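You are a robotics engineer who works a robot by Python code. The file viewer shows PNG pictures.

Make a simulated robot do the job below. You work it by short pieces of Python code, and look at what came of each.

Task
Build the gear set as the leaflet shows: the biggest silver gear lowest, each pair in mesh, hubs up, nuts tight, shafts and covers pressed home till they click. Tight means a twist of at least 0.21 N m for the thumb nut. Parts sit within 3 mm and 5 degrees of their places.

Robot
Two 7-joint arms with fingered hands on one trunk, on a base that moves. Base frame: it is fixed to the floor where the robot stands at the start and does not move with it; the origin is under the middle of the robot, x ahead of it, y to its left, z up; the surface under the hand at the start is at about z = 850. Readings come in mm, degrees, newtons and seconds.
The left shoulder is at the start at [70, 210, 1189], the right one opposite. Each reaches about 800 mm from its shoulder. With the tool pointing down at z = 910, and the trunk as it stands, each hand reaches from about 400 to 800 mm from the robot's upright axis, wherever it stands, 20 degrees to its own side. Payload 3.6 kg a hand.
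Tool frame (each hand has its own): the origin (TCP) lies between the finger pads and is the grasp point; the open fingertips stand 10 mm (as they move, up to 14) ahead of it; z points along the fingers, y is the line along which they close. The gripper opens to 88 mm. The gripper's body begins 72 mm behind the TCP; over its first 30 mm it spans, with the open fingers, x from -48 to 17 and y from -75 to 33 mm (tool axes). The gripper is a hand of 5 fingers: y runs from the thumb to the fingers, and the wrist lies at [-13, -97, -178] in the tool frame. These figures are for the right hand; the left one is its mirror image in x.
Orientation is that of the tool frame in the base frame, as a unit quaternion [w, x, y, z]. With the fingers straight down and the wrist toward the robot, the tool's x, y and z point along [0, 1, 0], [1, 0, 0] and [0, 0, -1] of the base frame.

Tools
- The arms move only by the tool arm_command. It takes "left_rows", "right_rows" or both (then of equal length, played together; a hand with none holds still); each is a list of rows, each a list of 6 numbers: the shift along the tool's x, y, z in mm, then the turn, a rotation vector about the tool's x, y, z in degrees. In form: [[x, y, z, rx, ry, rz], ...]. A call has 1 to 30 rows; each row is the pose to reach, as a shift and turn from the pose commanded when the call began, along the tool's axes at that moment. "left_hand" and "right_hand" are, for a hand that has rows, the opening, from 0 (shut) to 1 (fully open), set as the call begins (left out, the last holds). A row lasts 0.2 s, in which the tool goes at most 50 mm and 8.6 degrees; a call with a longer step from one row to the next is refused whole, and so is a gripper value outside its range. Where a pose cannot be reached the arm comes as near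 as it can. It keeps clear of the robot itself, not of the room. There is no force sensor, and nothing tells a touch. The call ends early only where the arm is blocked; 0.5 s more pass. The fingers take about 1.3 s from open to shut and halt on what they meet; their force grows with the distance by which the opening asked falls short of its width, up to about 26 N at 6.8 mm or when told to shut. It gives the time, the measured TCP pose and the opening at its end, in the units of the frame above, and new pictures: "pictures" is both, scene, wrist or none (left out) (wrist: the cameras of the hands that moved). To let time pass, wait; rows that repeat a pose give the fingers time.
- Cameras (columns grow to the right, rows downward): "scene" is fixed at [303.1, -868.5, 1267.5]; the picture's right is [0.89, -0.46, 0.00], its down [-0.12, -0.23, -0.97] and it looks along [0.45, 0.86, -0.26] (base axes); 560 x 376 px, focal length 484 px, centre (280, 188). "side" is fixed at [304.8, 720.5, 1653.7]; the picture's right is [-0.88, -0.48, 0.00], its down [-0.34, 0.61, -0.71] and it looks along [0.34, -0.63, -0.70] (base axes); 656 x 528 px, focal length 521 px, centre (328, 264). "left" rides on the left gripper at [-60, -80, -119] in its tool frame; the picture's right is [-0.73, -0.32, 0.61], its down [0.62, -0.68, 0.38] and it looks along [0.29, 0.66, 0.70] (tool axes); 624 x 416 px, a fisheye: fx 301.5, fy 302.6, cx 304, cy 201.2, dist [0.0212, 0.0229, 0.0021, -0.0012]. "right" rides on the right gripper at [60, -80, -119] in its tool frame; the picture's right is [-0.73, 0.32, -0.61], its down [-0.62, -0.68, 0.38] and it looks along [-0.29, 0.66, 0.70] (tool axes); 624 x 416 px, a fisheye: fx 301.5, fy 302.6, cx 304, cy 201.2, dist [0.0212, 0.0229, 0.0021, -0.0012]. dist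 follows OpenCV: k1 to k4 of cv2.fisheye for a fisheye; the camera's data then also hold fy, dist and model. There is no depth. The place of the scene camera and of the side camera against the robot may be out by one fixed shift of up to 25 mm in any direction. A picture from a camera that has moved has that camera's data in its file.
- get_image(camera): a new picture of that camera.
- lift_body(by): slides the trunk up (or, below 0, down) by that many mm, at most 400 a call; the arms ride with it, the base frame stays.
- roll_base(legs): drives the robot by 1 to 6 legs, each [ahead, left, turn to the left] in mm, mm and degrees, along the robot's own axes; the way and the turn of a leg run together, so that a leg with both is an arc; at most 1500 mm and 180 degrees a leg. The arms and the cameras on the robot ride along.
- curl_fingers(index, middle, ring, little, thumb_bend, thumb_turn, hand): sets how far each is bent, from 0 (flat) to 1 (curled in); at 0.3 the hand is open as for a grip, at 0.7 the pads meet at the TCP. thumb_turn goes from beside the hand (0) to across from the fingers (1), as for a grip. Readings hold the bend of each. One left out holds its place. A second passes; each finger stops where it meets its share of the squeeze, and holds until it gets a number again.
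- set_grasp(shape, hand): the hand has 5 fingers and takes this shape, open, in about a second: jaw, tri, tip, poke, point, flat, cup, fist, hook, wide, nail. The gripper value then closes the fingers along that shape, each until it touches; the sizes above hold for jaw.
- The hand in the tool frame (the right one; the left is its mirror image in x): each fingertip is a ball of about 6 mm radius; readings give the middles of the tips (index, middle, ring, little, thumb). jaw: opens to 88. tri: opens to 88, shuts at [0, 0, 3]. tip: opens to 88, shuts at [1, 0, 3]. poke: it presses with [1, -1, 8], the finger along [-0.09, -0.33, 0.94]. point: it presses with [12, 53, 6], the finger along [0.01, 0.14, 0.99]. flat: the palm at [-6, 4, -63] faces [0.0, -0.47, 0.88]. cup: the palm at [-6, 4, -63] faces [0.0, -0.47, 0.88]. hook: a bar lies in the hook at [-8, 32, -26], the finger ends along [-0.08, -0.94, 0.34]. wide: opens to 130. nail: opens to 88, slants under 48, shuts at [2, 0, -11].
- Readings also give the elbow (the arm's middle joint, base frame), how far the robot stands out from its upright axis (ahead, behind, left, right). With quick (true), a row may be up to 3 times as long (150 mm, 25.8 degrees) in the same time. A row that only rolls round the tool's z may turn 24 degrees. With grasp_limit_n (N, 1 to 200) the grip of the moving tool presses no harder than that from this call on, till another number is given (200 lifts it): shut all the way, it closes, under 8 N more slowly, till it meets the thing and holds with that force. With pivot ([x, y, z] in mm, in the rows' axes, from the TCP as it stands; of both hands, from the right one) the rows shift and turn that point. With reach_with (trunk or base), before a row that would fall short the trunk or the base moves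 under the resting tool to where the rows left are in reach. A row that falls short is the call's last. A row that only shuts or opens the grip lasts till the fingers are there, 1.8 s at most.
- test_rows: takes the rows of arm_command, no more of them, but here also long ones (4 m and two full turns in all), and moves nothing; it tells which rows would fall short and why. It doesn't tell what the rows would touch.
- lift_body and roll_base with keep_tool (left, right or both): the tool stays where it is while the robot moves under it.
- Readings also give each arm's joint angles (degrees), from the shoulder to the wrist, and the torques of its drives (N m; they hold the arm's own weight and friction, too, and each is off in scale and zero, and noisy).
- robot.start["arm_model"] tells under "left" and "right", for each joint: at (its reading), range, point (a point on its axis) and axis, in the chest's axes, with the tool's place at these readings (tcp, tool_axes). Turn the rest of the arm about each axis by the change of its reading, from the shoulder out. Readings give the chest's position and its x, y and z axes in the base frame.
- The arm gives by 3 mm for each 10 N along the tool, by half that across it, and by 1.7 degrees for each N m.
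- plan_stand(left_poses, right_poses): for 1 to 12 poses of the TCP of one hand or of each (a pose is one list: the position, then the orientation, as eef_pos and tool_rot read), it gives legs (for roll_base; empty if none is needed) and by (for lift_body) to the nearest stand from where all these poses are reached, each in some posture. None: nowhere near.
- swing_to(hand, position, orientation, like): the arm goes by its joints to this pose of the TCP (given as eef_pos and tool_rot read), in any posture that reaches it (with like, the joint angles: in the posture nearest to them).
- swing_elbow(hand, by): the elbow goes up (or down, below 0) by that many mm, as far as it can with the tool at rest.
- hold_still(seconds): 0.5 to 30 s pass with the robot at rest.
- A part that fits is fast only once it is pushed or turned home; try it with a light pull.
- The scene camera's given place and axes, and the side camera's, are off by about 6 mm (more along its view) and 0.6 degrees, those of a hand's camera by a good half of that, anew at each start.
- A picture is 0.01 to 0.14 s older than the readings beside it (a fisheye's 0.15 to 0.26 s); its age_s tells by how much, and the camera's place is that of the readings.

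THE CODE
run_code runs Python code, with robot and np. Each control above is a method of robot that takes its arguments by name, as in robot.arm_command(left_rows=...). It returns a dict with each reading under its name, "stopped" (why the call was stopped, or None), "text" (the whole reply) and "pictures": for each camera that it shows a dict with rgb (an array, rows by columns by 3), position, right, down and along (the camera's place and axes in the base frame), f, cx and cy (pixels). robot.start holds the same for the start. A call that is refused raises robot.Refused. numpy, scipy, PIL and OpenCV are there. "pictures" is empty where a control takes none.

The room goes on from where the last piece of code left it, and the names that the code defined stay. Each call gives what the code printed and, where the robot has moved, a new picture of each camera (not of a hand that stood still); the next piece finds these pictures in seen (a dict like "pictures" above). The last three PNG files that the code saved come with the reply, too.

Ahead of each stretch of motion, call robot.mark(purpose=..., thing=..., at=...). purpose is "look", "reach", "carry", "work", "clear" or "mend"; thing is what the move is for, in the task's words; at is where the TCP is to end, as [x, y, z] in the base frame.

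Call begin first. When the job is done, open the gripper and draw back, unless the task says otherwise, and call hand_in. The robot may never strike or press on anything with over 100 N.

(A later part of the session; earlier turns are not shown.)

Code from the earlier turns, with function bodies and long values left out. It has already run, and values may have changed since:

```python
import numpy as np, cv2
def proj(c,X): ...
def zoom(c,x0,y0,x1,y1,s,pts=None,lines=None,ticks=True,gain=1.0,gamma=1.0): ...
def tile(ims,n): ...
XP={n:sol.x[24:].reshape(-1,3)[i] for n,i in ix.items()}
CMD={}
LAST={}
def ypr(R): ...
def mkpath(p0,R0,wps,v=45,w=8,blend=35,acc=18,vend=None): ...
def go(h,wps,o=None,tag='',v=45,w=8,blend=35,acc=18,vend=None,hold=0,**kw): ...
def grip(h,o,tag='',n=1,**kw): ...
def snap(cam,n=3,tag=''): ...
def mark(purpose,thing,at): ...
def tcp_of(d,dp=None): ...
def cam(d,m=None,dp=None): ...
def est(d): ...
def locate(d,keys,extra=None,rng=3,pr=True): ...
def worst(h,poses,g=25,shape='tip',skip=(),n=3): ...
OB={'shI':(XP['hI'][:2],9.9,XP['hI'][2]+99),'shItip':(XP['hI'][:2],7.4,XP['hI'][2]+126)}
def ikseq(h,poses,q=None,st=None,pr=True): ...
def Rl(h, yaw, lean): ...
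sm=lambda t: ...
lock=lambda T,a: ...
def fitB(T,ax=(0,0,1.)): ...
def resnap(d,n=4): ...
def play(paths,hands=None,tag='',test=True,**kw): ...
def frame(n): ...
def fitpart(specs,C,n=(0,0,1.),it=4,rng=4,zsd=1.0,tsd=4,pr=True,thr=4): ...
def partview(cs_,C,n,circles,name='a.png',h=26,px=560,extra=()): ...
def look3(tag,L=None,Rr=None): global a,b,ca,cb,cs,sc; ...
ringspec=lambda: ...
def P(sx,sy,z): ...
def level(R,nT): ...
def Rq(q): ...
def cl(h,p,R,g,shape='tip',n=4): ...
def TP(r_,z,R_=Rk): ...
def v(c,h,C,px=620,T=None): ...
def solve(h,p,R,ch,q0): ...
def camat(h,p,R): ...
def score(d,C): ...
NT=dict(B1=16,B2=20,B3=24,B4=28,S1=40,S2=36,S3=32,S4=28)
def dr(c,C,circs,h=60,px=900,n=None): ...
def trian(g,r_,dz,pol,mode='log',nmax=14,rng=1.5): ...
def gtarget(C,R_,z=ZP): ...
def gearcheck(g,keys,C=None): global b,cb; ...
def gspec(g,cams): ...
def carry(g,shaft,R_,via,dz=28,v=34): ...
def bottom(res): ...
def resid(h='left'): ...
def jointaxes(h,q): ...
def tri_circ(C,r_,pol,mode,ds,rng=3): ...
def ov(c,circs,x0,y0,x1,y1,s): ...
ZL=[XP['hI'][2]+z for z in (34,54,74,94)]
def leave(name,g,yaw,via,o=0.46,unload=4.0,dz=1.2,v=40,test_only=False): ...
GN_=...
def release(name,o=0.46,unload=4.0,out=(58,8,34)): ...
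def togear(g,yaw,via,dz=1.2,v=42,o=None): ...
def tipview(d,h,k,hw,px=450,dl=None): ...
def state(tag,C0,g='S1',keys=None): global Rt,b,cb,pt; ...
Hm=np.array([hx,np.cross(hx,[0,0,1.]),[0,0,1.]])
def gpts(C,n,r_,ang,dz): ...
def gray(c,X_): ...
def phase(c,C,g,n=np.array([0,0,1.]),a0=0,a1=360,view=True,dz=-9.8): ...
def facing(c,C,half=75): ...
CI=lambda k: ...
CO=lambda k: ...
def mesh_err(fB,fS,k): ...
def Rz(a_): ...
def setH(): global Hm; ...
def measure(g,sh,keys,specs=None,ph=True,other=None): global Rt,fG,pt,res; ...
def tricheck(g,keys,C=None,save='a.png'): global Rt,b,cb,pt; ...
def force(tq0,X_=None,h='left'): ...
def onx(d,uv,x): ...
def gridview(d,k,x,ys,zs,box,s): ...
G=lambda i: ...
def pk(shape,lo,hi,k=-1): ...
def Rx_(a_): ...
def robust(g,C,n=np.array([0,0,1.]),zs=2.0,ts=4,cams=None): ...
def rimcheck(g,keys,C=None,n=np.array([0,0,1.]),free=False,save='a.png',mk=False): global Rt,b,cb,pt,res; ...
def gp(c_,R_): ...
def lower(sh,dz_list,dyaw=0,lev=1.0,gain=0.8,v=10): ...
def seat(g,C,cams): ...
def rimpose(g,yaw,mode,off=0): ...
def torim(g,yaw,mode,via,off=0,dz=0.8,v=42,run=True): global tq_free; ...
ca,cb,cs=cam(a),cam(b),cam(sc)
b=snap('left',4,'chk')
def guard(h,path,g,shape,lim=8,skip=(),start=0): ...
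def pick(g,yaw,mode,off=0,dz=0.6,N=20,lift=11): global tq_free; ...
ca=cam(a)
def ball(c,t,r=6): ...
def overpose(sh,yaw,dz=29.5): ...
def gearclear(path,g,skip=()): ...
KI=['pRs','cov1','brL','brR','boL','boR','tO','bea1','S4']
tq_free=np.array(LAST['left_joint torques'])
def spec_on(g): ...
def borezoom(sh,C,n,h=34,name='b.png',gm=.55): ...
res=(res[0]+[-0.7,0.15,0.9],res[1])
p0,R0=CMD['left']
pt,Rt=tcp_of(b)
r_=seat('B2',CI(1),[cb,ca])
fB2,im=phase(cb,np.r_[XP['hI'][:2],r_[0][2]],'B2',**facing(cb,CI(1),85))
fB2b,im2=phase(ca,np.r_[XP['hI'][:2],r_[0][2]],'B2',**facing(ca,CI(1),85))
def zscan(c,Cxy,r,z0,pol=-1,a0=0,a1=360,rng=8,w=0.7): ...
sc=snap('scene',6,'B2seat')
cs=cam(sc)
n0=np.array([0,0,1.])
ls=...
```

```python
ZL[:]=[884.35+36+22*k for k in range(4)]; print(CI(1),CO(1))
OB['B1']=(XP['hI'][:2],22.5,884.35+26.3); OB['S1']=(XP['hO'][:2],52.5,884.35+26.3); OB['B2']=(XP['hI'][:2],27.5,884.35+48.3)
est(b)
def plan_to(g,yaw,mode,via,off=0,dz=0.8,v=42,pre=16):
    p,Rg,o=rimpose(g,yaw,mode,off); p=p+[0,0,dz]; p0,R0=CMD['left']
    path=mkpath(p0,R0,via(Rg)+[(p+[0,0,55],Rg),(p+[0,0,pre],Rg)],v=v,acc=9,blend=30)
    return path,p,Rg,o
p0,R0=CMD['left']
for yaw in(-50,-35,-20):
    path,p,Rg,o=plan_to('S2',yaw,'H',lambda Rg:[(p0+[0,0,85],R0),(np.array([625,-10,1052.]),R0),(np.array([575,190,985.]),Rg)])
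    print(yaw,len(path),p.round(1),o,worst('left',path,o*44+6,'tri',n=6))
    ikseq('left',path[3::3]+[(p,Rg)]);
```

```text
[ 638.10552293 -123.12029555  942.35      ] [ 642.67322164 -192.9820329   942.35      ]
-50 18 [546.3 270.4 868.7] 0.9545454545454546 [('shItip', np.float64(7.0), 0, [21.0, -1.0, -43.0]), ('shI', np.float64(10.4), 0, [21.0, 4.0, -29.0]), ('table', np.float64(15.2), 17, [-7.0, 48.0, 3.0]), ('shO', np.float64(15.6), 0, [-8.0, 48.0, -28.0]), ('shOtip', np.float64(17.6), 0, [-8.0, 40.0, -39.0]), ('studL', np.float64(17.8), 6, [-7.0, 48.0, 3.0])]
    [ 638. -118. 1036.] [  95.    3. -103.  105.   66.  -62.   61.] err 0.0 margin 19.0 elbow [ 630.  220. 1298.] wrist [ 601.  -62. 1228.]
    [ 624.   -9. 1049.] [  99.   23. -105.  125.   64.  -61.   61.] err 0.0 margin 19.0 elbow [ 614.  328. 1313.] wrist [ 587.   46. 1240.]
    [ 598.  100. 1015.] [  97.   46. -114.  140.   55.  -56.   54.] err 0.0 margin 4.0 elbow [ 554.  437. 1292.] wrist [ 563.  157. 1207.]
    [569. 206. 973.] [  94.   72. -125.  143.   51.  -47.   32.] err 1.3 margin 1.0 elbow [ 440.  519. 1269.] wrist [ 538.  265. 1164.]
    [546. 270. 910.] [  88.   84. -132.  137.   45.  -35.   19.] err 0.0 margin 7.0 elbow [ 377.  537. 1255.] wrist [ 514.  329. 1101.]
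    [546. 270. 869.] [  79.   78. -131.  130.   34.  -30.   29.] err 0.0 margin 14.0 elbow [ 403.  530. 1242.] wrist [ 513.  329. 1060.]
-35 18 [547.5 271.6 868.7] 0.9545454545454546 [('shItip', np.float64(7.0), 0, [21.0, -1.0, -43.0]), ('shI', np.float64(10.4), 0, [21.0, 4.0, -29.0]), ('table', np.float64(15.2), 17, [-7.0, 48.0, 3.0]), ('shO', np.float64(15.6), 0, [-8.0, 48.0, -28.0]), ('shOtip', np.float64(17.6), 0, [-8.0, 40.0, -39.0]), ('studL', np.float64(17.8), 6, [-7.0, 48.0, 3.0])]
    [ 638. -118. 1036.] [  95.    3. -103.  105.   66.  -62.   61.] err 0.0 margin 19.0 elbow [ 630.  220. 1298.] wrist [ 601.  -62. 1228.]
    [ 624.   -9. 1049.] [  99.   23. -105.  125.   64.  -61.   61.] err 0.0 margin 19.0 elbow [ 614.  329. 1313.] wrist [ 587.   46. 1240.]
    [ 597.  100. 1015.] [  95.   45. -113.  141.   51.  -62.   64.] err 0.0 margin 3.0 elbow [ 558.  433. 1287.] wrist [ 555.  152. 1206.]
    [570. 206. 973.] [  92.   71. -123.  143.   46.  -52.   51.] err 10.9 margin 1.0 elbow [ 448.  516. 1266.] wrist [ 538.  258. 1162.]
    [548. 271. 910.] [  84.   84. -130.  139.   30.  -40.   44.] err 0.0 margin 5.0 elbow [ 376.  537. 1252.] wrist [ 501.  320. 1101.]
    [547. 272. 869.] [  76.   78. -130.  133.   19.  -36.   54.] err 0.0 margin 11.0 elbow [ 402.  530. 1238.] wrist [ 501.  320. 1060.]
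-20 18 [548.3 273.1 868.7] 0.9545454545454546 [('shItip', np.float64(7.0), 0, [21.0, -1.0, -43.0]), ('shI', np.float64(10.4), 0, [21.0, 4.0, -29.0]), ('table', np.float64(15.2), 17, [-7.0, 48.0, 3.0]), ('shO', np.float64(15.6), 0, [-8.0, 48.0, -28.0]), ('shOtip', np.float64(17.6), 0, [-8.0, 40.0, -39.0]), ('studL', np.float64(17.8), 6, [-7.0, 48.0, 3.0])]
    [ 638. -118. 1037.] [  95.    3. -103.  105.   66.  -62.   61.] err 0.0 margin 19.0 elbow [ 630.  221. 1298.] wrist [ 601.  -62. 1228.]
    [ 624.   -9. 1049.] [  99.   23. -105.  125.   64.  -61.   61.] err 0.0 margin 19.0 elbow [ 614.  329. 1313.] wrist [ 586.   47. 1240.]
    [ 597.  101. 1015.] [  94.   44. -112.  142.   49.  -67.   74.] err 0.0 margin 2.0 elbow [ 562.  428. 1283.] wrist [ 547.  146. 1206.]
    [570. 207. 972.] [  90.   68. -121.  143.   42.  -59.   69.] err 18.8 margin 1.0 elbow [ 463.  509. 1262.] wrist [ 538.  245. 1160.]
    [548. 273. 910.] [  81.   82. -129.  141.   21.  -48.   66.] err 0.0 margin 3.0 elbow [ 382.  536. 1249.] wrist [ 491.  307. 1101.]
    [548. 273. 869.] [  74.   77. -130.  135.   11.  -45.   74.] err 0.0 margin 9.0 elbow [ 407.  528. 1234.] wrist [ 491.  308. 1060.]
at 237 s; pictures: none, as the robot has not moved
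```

```python
path,p,Rg,o=plan_to('S2',-50,'H',lambda Rg:[(p0+[0,0,88],R0),(np.array([640,-10,1054.]),R0),(np.array([630,150,990.]),Rg),(np.array([575,245,945.]),Rg)])
qs=ikseq('left',path[3::2]+[(p,Rg)]);
guard('left',path,o*44+6,'tri',6.5); guard('left',path,o*44+6,'tri',12,start=3)
mark('reach',GN_['S2'],p)
play({'left':path},{'left':o},'to S2'); tq_free=np.array(LAST['left_joint torques'])
KS2=['cov2','nut1','nut2','B3','S3','bea1']
im=rimcheck('S2',KS2)
```

```text
[ 639. -118. 1039.] [  95.    3. -103.  105.   67.  -62.   61.] err 0.0 margin 19.0 elbow [ 630.  221. 1299.] wrist [ 602.  -63. 1230.]
    [ 640.  -46. 1052.] [  98.   16. -104.  117.   67.  -61.   59.] err 0.0 margin 20.0 elbow [ 623.  294. 1312.] wrist [ 602.   10. 1243.]
    [ 637.   32. 1037.] [  98.   31. -108.  127.   63.  -58.   55.] err 0.0 margin 17.0 elbow [ 598.  370. 1306.] wrist [ 601.   88. 1229.]
    [ 633.  107. 1007.] [  96.   46. -114.  132.   59.  -52.   46.] err 0.0 margin 12.0 elbow [ 553.  439. 1290.] wrist [ 599.  165. 1199.]
    [614. 177. 977.] [  95.   62. -121.  136.   56.  -46.   35.] err 0.0 margin 8.0 elbow [ 491.  493. 1276.] wrist [ 581.  236. 1168.]
    [576. 241. 946.] [  92.   78. -127.  138.   52.  -41.   22.] err 0.0 margin 6.0 elbow [ 412.  529. 1263.] wrist [ 543.  300. 1137.]
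    [547. 270. 910.] [  87.   84. -132.  137.   45.  -35.   19.] err 0.0 margin 7.0 elbow [ 377.  537. 1255.] wrist [ 514.  329. 1102.]
    [546. 270. 885.] [  83.   80. -132.  133.   38.  -32.   25.] err 0.0 margin 11.0 elbow [ 393.  533. 1248.] wrist [ 513.  329. 1076.]
    [546. 270. 869.] [  79.   78. -131.  130.   34.  -30.   28.] err 0.0 margin 14.0 elbow [ 403.  530. 1242.] wrist [ 513.  329. 1060.]
clear [('shItip', np.float64(7.0), 0, [21.0, -1.0, -43.0]), ('shI', np.float64(10.6), 0, [21.0, 4.0, -29.0]), ('table', np.float64(15.2), 17, [-7.0, 48.0, 3.0]), ('shO', np.float64(15.7), 0, [-8.0, 48.0, -28.0])]
clear [('table', np.float64(15.2), 14, [-7.0, 48.0, 3.0]), ('shItip', np.float64(27.1), 1, [-7.0, 48.0, 3.0]), ('studL', np.float64(29.0), 3, [-7.0, 48.0, 3.0]), ('shOtip', np.float64(31.3), 0, [-7.0, 48.0, 3.0])]
left t=241.1 pos [544.9 271.7 885.3] ypr [-49.64  -6.     7.06] gap 79.9 | meas-cmd [-1.4  1.3  0.6] rot [-0.19 -0.15  0.36]
   q [79.8, 81.9, -128.6, 134.5, 37.5, -32.5, 24.2] tq [3.82, 0.2, 4.06, 2.95, -0.15, 0.32, 0.04] stopped None
   meas-true [ 10.6 -51.6  93.6]
locate left ['cov2'] dp [ 0.04 -0.41  0.41 -0.04  0.    0.01] max res px 0.12 tcp [544.61 271.68 885.5 ] [-49.67  -5.95   7.07]
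part [541.4  274.71 871.44] tilt [-0.   0.9] inliers [67, 35, 35] bias [-0.1  -0.11 -0.02]
in tool [-0.5  -2.06 14.58] n [ 0.6 -0.7] | tips (r,x,h over bottom) [(51.5, -6.7, 23.2), (51.3, 8.1, 21.8), (23.1, 22.2, 81.9), (32.8, 32.3, 86.4), (43.4, 0.5, 40.3)] gap 79.9 vis-cmd [-1.7  1.3  0.8]
at 241 s; pictures: scene, left, side, a.png
```

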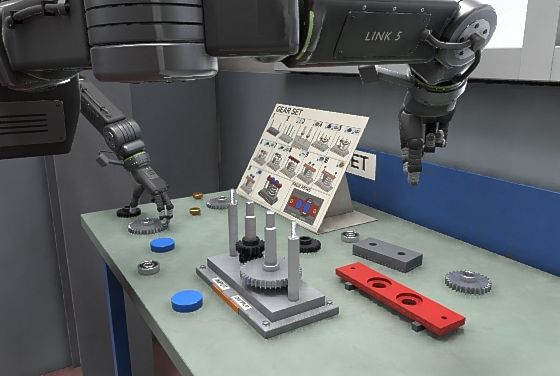

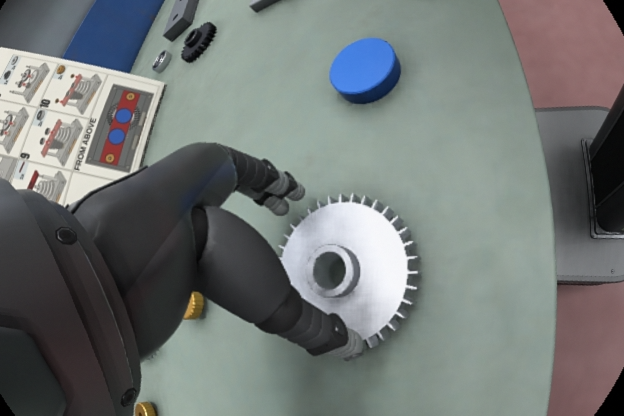

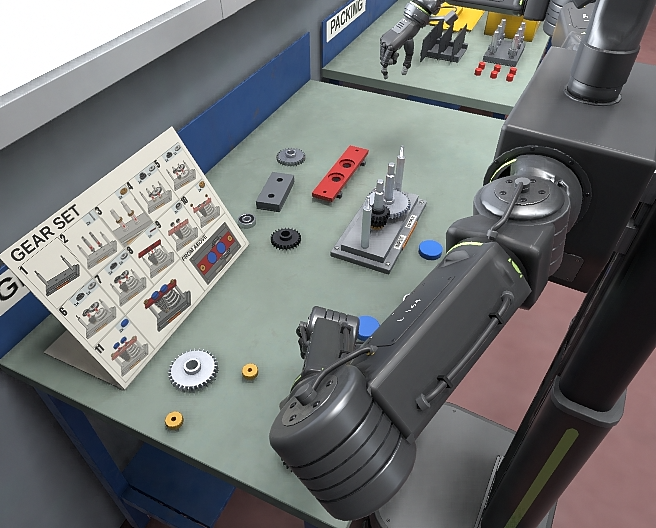

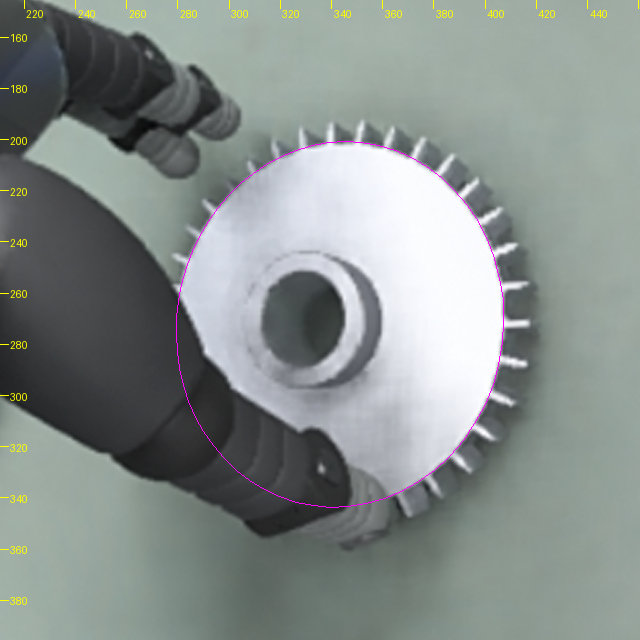

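```python
XP['S2']=np.r_[res[0][:2],872.4]
def down_to(shift,dz,tag='down'):
    p0,R0=CMD['left']; s=shift[0]*Hm[0]+shift[1]*Hm[1]
    go('left',[(p0+s+[0,0,-dz*0.4],R0),(p0+s+[0,0,-dz],R0)],None,tag,v=10,acc=5,blend=3)
    print('resid',resid().round(1),'force',force(tq_free))
down_to((-0.4,2.4),16.0)
im=rimcheck('S2',KS2)
```

```text
left t=242.2 pos [547.7 270.4 867.1] ypr [-49.64  -6.     7.06] gap 79.9 | meas-cmd [ 0.2  2.1 -1.6] rot [-0.19 -0.15  0.36]
   q [70.3, 79.2, -121.4, 131.1, 34.1, -31.2, 26.6] tq [4.05, 1.57, 4.02, 2.95, -0.17, 0.27, 0.07] stopped None
   meas-true [ 12.9 -51.6  91.5]
resid [ 0.2  2.1 -1.6] force [ 1.2 -1.9 -3.8]
Traceback (most recent call last):
  File "code170", line 7, in <module>
    im=rimcheck('S2',KS2)
  File "code144", line 4, in rimcheck
    b=snap('left',4,g); locate(b,keys); cb=cam(b); pt,Rt=tcp_of(b); setH()
                        ~~~~~~^^^^^^^^
  File "code25", line 10, in locate
    s=least_squares(lambda x:np.r_[((proj(cam(d,None,x),X)-uv)/.2).ravel(),x/np.array([.35]*3+[.07]*3)],np.zeros(6),loss='soft_l1',f_scale=2)
  File "code25", line 10, in <lambda>
    s=least_squares(lambda x:np.r_[((proj(cam(d,None,x),X)-uv)/.2).ravel(),x/np.array([.35]*3+[.07]*3)],np.zeros(6),loss='soft_l1',f_scale=2)
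                                     ~~~~^^^^^^^^^^^^^^^^^
ValueError: cannot reshape array of size 0 into shape (2,)
at 242 s; pictures: scene, left, side
```

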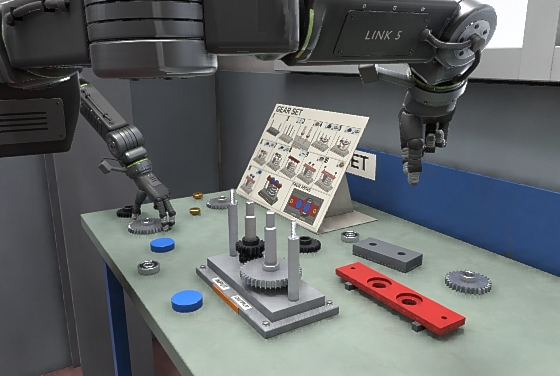

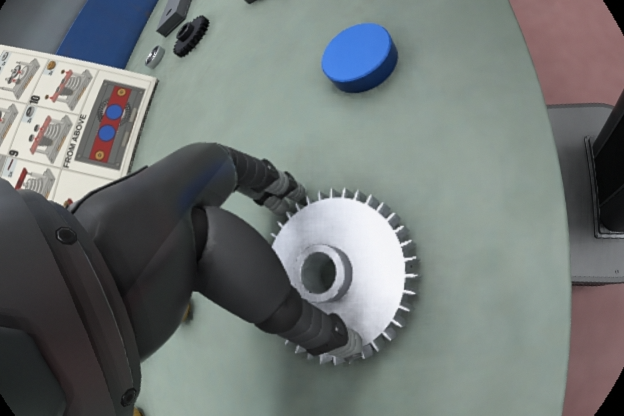

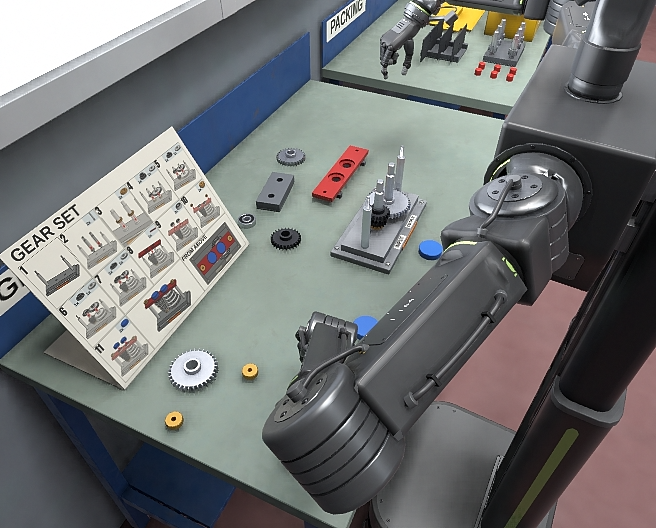

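```python
_locate0=locate
def locate(d,keys,extra=None,rng=3,pr=True):
    try: return _locate0(d,keys,extra,rng,pr)
    except ValueError:
        d['dp']=np.zeros(6); print('no landmarks: readings only'); return tcp_of(d)
im=rimcheck('S2',KS2)
print(LAST['left_fingertips'])
```

```text
no landmarks: readings only
part [540.82 275.53 871.24] tilt [-0.34  0.84] inliers [55, 26, 28] bias [-0.22 -0.01 -0.  ]
in tool [-1.66 -8.69 -1.76] n [ 0.3 -0.9] | tips (r,x,h over bottom) [(55.3, -5.6, 5.9), (55.3, 9.2, 4.4), (25.7, 23.4, 64.5), (34.9, 33.5, 69.0), (39.6, 1.8, 23.1)] gap 79.9 vis-cmd [-0.1  2.  -0.6]
[[-7.5, 47.7, 2.5], [7.3, 47.6, 4.1], [21.7, -5.4, -47.4], [31.8, -6.7, -51.7], [0.3, -48.1, 2.1]]
at 242 s; pictures: a.png
```

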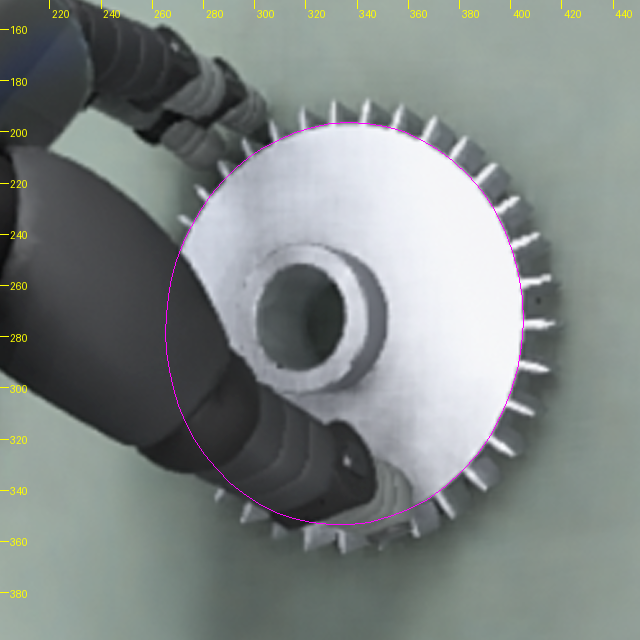

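```python
def close_on(shift,N,rows=5):
    p0,R0=CMD['left']; P_=p0+shift[0]*Hm[0]+shift[1]*Hm[1]+[0,0,shift[2]]
    play({'left':[(P_,R0)]*rows},{'left':0.0},'close',grasp_limit_n=N)
    print(LAST['left_finger_gap'],LAST['left_fingertips'],'force',force(tq_free))
close_on((-1.7,0,0),24,rows=6)
im=rimcheck('S2',KS2,res[0],free=True)
```

```text
left t=244.0 pos [547.6 267.8 868. ] ypr [-49.64  -6.     7.06] gap 61.0 | meas-cmd [ 1.4  0.6 -0.7] rot [-0.19 -0.15  0.36]
   q [69.9, 79.0, -121.3, 131.3, 33.3, -31.4, 27.4] tq [4.52, 1.99, 4.07, 3.5, -0.08, 0.62, -0.01] stopped None
   meas-true [ 14.1 -53.1  92.4]
61.0 [[-7.2, 39.8, 3.4], [7.0, 42.1, 3.5], [21.7, -5.4, -47.4], [31.8, -6.7, -51.7], [0.5, -28.4, 2.8]] force [ 1.9 -1.6 -6.8]
locate left ['cov2'] dp [-0.1   0.13 -0.2   0.02 -0.   -0.01] max res px 0.04 tcp [547.49 267.6  867.58] [-49.73  -5.96   7.11]
part [541.92 274.23 872.18] tilt [-0.55 -0.19] inliers [55, 22, 39] bias [-0.33 -0.05  0.08]
in tool [ 0.03 -9.29 -3.15] n [-0.5 -0.2] | tips (r,x,h over bottom) [(47.9, -7.0, 5.5), (50.1, 7.2, 4.9), (24.3, 21.7, 62.8), (33.4, 31.8, 67.2), (19.8, 0.4, 17.3)] gap 61.0 vis-cmd [ 1.3  0.4 -1.1]
at 244 s; pictures: scene, left, side, a.png
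```

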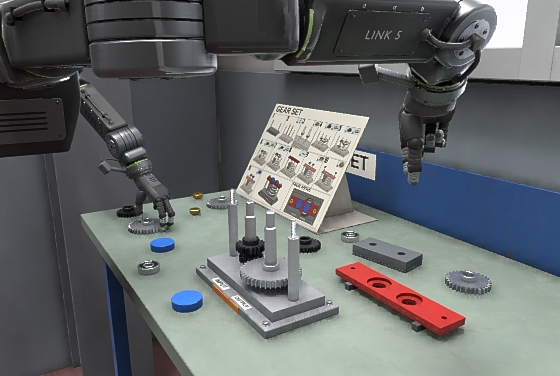

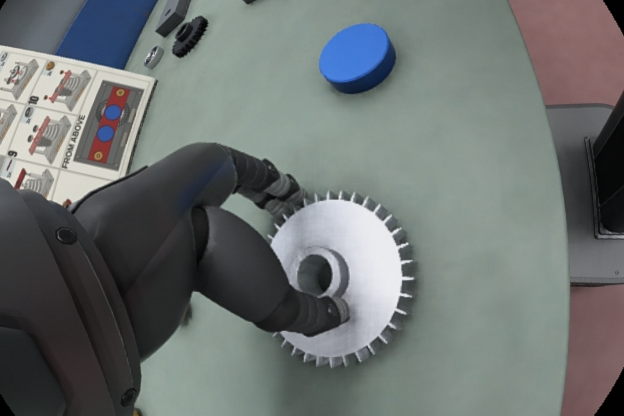

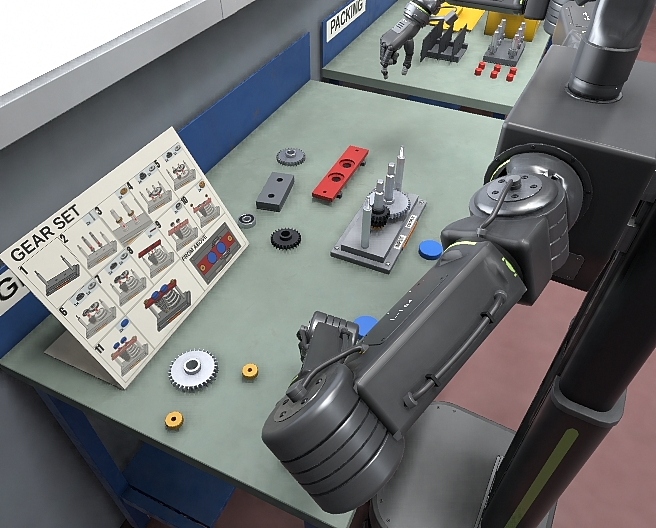

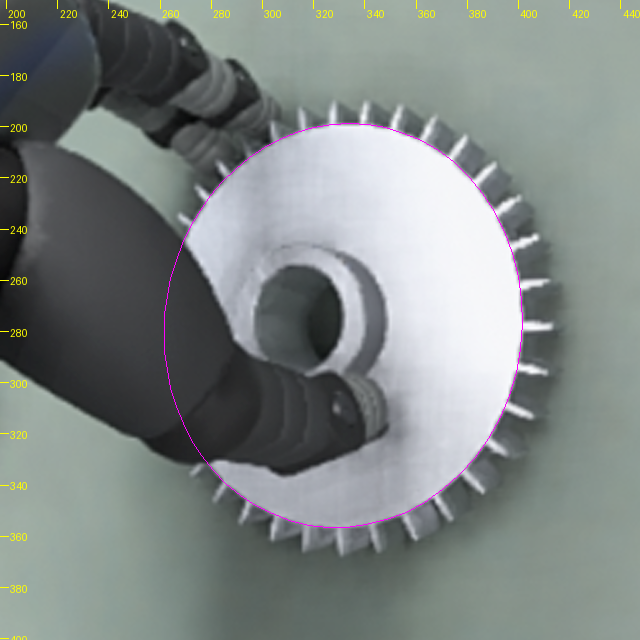

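```python
p0,R0=CMD['left']
mark('carry',GN_['S2'],XP['tO']+[0,0,25])
go('left',[(p0+[0,0,14],R0)],None,'lift',v=7,acc=3)
print(LAST['left_fingertips'])
im=rimcheck('S2',KS2,res[0]+[0,0,12],free=True)
fS,im2=phase(cb,res[0],'S2',res[1],**facing(cb,res[0],85)); im2.save('b.png')
```

```text
left t=245.7 pos [546.8 267.5 882.6] ypr [-49.85  -5.89   7.11] gap 49.0 | meas-cmd [ 0.6  0.3 -0.1] rot [-0.16 -0.24  0.14]
   q [71.8, 81.2, -120.8, 133.8, 36.7, -33.0, 24.5] tq [5.46, 1.74, 5.1, 4.18, -0.13, 0.57, 0.04] stopped None
   meas-true [ 12.7 -52.7  93. ]
[[-8.2, 38.8, 4.0], [8.0, 40.7, 2.7], [21.1, -3.6, -55.8], [31.0, -5.6, -57.9], [-0.4, -25.8, 2.9]]
locate left ['cov2'] dp [-0.21  0.49 -0.66  0.05  0.   -0.02] max res px 0.13 tcp [546.94 267.92 882.11] [-49.87  -5.89   7.13]
part [542.17 273.26 887.14] tilt [1.19 0.95] inliers [35, 12, 45] bias [ 0.1  -0.04 -0.04]
in tool [-0.2  -7.86 -3.81] n [1.5 0. ] | tips (r,x,h over bottom) [(45.5, -7.9, 4.6), (47.6, 8.3, 6.0), (24.7, 21.2, 71.2), (33.0, 31.1, 73.9), (18.8, -0.2, 16.3)] gap 49.0 vis-cmd [ 0.7  0.7 -0.6]
S2 phase 4.5 pitch 10.0 score 2.2
at 246 s; pictures: scene, left, side, a.png, b.png
```

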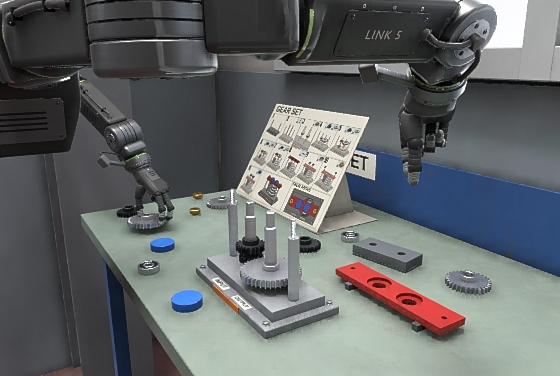

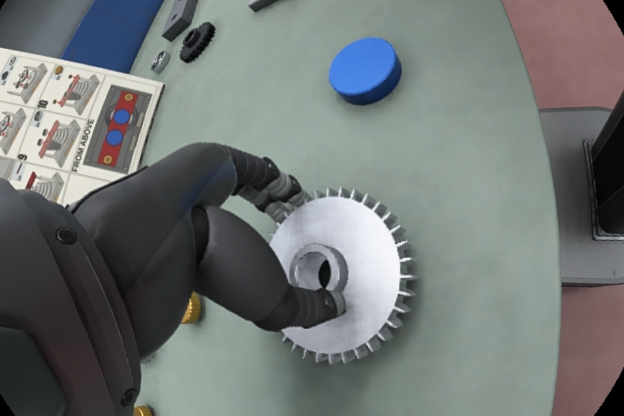

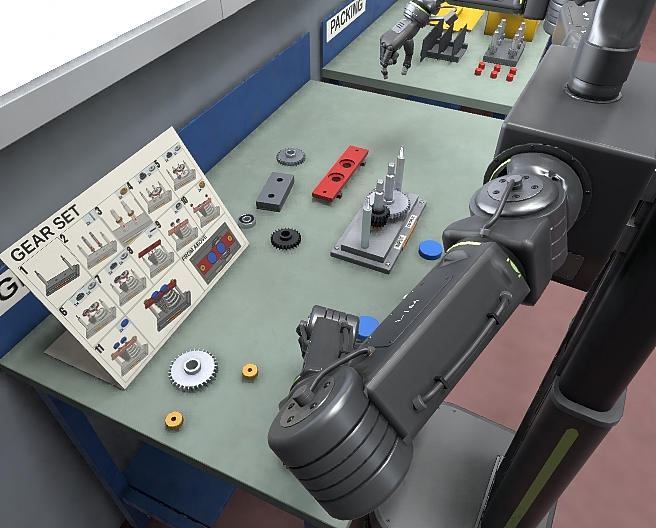

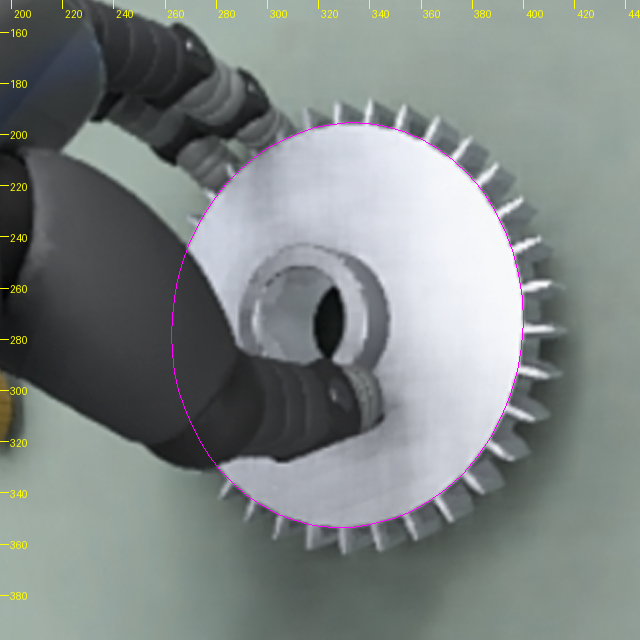

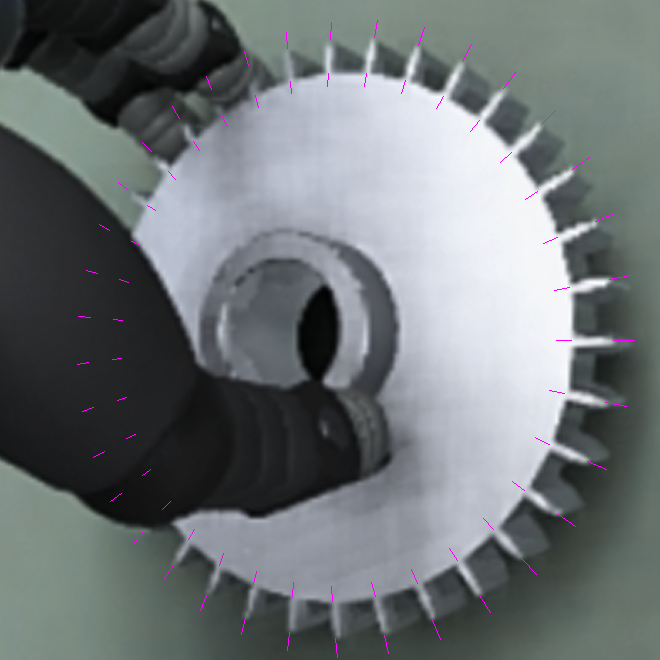

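```python
GT=Rt.T@(res[0]-pt); GN=Rt.T@res[1]; est(b)
u_=mesh_err(fB2,fS,2); y0=ypr(Rt)[0]; print('mesh err',u_,'yaw now',y0)
def meshyaw(fB,fS,k,y0,want=-50):
    PS=360/NT['S%d'%k]; y=y0-mesh_err(fB,fS,k)*PS; y+=np.round((want-y)/PS)*PS
    print('yaw',round(y,1),'check',round(mesh_err(fB,fS+y-y0,k),3)); return y
yS=meshyaw(fB2,fS,2,y0,-51)
def gearclear(path,g,skip=()):
    Rr_=NT[g]*1.25+2.5; out=[]
    ob={'postL':(XP['pLs'][:2],9.3,988.7),'studL':(XP['pLs'][:2],4,1017.4),'postR':(XP['pRs'][:2],9.3,988.7),'studR':(XP['pRs'][:2],4,1017.4)}; ob.update(OB)
    dense=[(path[i][0]*(1-s)+path[i+1][0]*s,path[i][1]) for i in range(len(path)-1) for s in(0,.33,.67)]+[path[-1]]
    for k,(c_,r_,zt) in ob.items():
        if k in skip: continue
        m=1e9
        for P_,R_ in dense:
            C_=P_+R_@GT; n_=R_@GN; zb=C_[2]-22-Rr_*np.hypot(*n_[:2])
            dr=np.hypot(*(C_[:2]-c_))-Rr_-r_; dz_=zb-zt
            m=min(m,np.hypot(max(dr,0),max(dz_,0)) if max(dr,dz_)>0 else max(dr,dz_))
        out.append((k,round(float(m),1)))
    return sorted(out,key=lambda x:x[1])[:4]
pe,Re=overpose('O',yS,32); print(pe,ypr(Re))
p0,R0=CMD['left']
path=mkpath(p0,R0,[(np.array([560,258,925.]),Re),(np.array([655,140,1010.]),Re),(np.array([665,30,1054.]),Re),(pe+[2,25,14],Re),(pe,Re)],v=32,acc=5,blend=40)
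print(len(path),worst('left',path,35,'tri',n=5),gearclear(path,'S2'))
ikseq('left',path[::3]+[path[-1]]);
```

```text
mesh err -0.015233562444230131 yaw now -49.874110926190646
yaw -49.7 check 0.0
[ 647.53364821 -198.24789539 1038.54380181] [-49.7217753   -4.69479214   8.09176953]
24 [('table', np.float64(19.2), 0, [-7.0, 35.0, 3.0]), ('shOtip', np.float64(29.8), 21, [-7.0, 35.0, 3.0]), ('studR', np.float64(30.1), 23, [-7.0, 35.0, 3.0]), ('studL', np.float64(32.4), 16, [-0.0, -35.0, 3.0]), ('shItip', np.float64(36.9), 17, [-7.0, 35.0, 3.0])] [('shOtip', 10.6), ('shItip', 16.6), ('studL', 18.7), ('studR', 18.7)]
    [548. 267. 887.] [  73.   80. -121.  134.   38.  -34.   24.] err 0.0 margin 10.0 elbow [ 392.  537. 1239.] wrist [ 515.  325. 1078.]
    [562. 254. 924.] [  77.   81. -118.  138.   44.  -41.   23.] err 0.0 margin 6.0 elbow [ 394.  537. 1246.] wrist [ 525.  310. 1115.]
    [607. 200. 967.] [  84.   68. -111.  137.   52.  -50.   30.] err 0.0 margin 7.0 elbow [ 462.  512. 1250.] wrist [ 569.  256. 1158.]
    [ 652.  134. 1011.] [  89.   52. -105.  131.   62.  -56.   36.] err 0.0 margin 13.0 elbow [ 533.  464. 1265.] wrist [ 614.  190. 1202.]
    [ 663.   50. 1045.] [  92.   36. -100.  124.   66.  -62.   45.] err 0.0 margin 19.0 elbow [ 590.  394. 1280.] wrist [ 625.  106. 1236.]
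    [ 660.  -40. 1053.] [ 92.  18. -98. 114.  66. -65.  52.] err 0.0 margin 16.0 elbow [ 624.  306. 1283.] wrist [ 622.   16. 1245.]
    [ 653. -130. 1053.] [ 91.   1. -97. 100.  66. -67.  55.] err 0.0 margin 14.0 elbow [ 631.  216. 1279.] wrist [ 615.  -74. 1244.]
    [ 649. -186. 1046.] [ 90.  -9. -97.  89.  67. -67.  54.] err 0.0 margin 14.0 elbow [ 622.  161. 1271.] wrist [ 611. -130. 1237.]
    [ 648. -198. 1039.] [ 89. -12. -97.  86.  66. -66.  53.] err 0.0 margin 11.0 elbow [ 618.  148. 1266.] wrist [ 610. -142. 1230.]
at 246 s; pictures: none, as the robot has not moved
```

```python
guard('left',path,35,'tri',12)
assert gearclear(path,'S2')[0][1]>9
XP['S2_0']=XP.pop('S2')
mark('carry',GN_['S2'],pe)
play({'left':path},None,'carry S2')
print(LAST['left_fingertips'])
KO=['pRs','cov1','brL','brR','boL','boR','bea1','S4','pLs','tI','B4']
def spec2(g):
    rr=NT[g]*1.25-3.125
    return lambda:[(cb,10.35,0,1,'log',0),(cb,14.6,0,-1,'log',0),(cb,rr,-9.8,-1,'log',0),(ca,rr,-9.8,-1,'log',0)]
measure('S2','O',KO,specs=spec2('S2'),ph=True)
```

```text
clear [('table', np.float64(19.2), 0, [-7.0, 35.0, 3.0]), ('shOtip', np.float64(29.8), 21, [-7.0, 35.0, 3.0]), ('studR', np.float64(30.1), 23, [-7.0, 35.0, 3.0]), ('studL', np.float64(32.4), 16, [-0.0, -35.0, 3.0])]
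left t=252.0 pos [ 646.1 -199.2 1040.7] ypr [-49.5   -4.69   8.15] gap 48.8 | meas-cmd [-1.4 -1.   2.2] rot [ 0.08 -0.03  0.21]
   q [87.5, -10.8, -95.0, 87.6, 64.1, -68.9, 53.9] tq [13.37, -0.81, 8.44, 1.06, -0.55, 0.34, 0.07] stopped None
   meas-true [ 10.7 -45.4 120.9]
[[-8.2, 38.8, 4.0], [8.0, 40.7, 2.7], [20.7, -2.9, -54.5], [31.5, -5.2, -58.8], [-1.6, -26.3, 4.0]]
locate right ['brL', 'brR', 'boL', 'boR', 'rkA', 'rkB', 'S4', 'B4', 'cov1', 'bea2', 'bea1'] dp [-0.12 -0.33  0.18 -0.02  0.14  0.03] max res px 0.36 tcp [ 738.25 -408.56 1110.49] [55.01 -0.15  0.12]
locate left ['pRs', 'cov1', 'brR', 'boR', 'tI', 'B4'] dp [ 0.32  0.28 -0.01 -0.03 -0.06  0.01] max res px 0.12 tcp [ 646.01 -199.61 1040.65] [-49.54  -4.52   8.06]
part [ 640.98 -194.9  1045.14] tilt [0.21 0.41] inliers [43, 12, 55, 29] bias [ 0.26  0.08 -0.09 -0.35]
top [-1.69 -1.91 33.59] bottom [-1.76 -2.05 13.59] tilt [0.21 0.41] in tool [-0.67 -7.47 -3.37] gap 48.8 resid [-1.4 -1.   2.2]
S2 phase 5.67 pitch 10.0 score 2.62
at 252 s; pictures: scene, left, side, a.png, b.png
```

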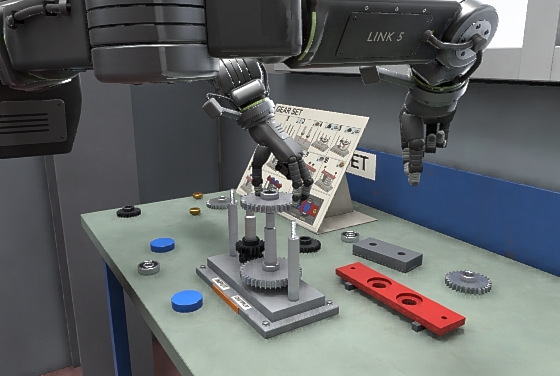

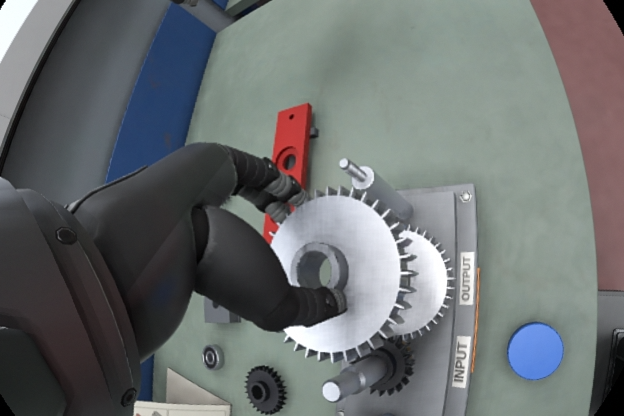

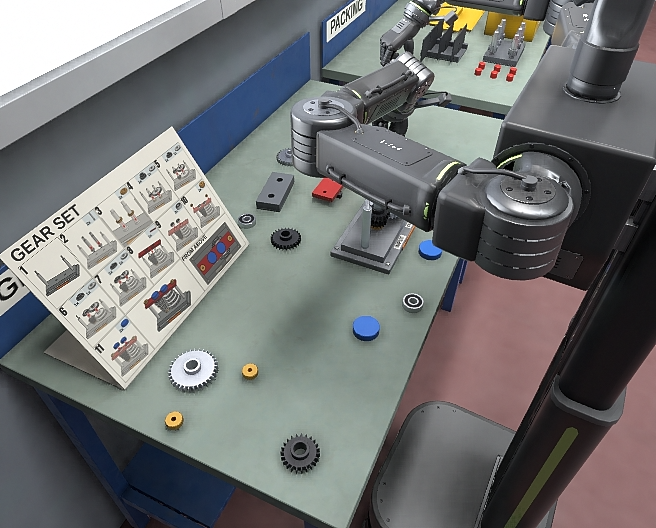

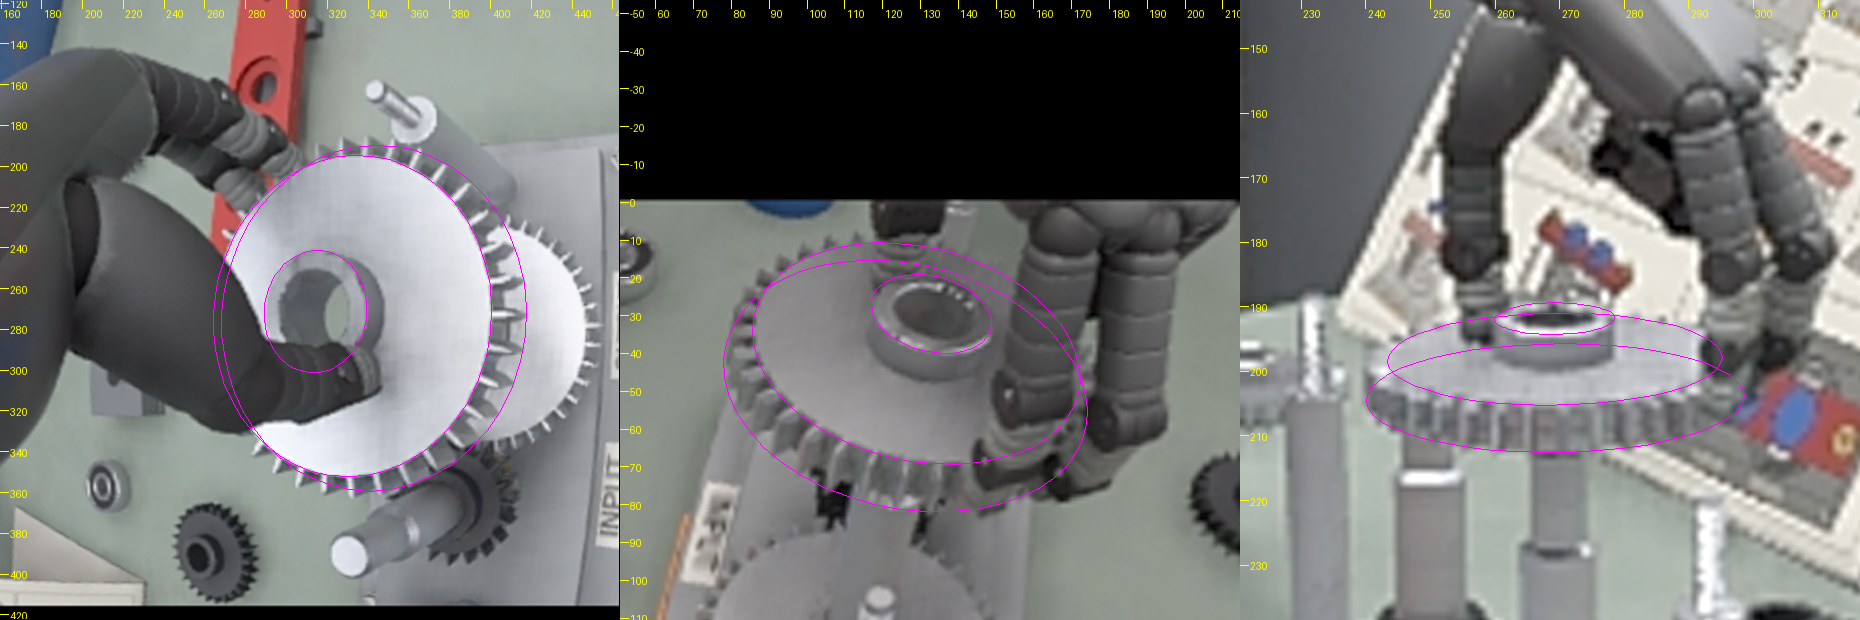

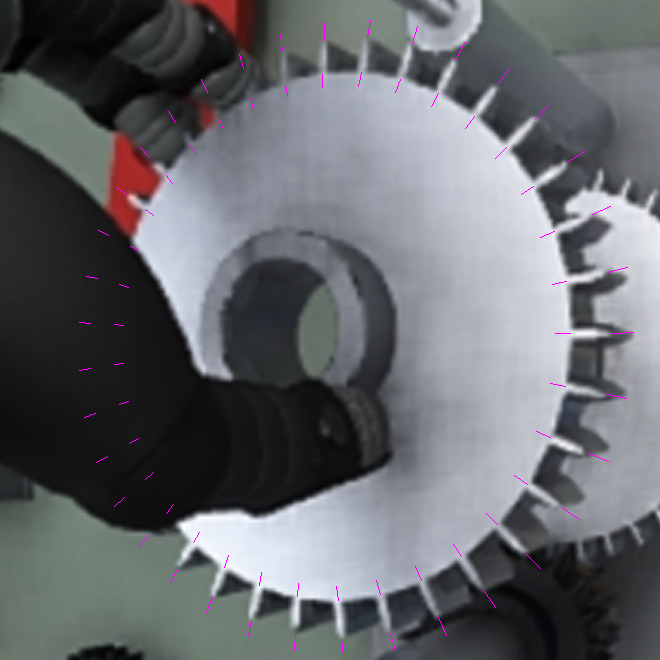

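```python
GT=Rt.T@(res[0]-pt); GN=Rt.T@res[1]; u_=mesh_err(fB2,fG,2); print(u_)
tq_free=np.array(LAST['left_joint torques'])
mark('carry',GN_['S2'],XP['tO']+[5,-5,-48])
lower('O',[-0.5],dyaw=-u_*10,gain=0.75)
print('force',force(tq_free))
def spec3(g):
    rr=NT[g]*1.25-3.125
    return lambda:[(cb,14.6,0,-1,'log',0),(cb,rr,-9.8,-1,'log',0),(ca,rr,-9.8,-1,'log',0)]
measure('S2','O',KO,specs=spec3('S2'),ph=False)
borezoom('O',*res,gm=1.0)
fG,_=phase(cb,res[0],'S2',res[1],**facing(cb,res[0],85),view=False); print(mesh_err(fB2,fG,2))
print(cl('left',pt-[0,0,42],Rt,40,'tri',5))
```

```text
0.10143310422243701
left t=253.9 pos [ 648.2 -197.  1005.7] ypr [-50.51  -4.16   8.62] gap 48.8 | meas-cmd [-0.5 -0.1  1.2] rot [0.07 0.   0.13]
   q [81.6, -10.6, -95.8, 86.3, 58.9, -68.5, 51.8] tq [13.43, -2.95, 8.56, 1.8, -0.52, 0.25, 0.09] stopped None
   meas-true [ 13.1 -46.1 119.9]
force [ 1.5 -0.2 -1.4]
locate right ['brL', 'brR', 'boL', 'boR', 'rkA', 'rkB', 'S4', 'B4', 'cov1', 'bea2', 'bea1'] dp [-0.11 -0.28  0.13 -0.01  0.13  0.03] max res px 0.37 tcp [ 738.31 -408.56 1110.43] [55.01 -0.14  0.12]
locate left ['pRs', 'cov1', 'brR', 'boR', 'tI', 'B4'] dp [-0.35  0.12  0.37 -0.02 -0.01  0.  ] max res px 0.16 tcp [ 647.74 -197.09 1005.86] [-50.46  -4.17   8.58]
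part [ 643.37 -192.05 1010.49] tilt [0.44 0.21] inliers [18, 55, 36] bias [0.06 0.03 0.07]
top [ 0.69  0.94 -1.07] bottom [  0.54   0.87 -21.07] tilt [0.44 0.21] in tool [-0.03 -7.33 -3.49] gap 48.8 resid [-0.5 -0.1  1.2]
S2 phase 4.17 pitch 10.0 score 2.4
-0.048566895777563346
[('shOtip', 7.4, [-0.0, -37.0, -57.0]), ('shO', 11.6, [21.0, 4.0, -29.0]), ('postR', 16.4, [-8.0, 42.0, -32.0]), ('studR', 21.1, [-8.0, 32.0, -49.0]), ('shI', 26.6, [-0.0, -48.0, -16.0])]
at 254 s; pictures: scene, left, side, a.png, b.png
```

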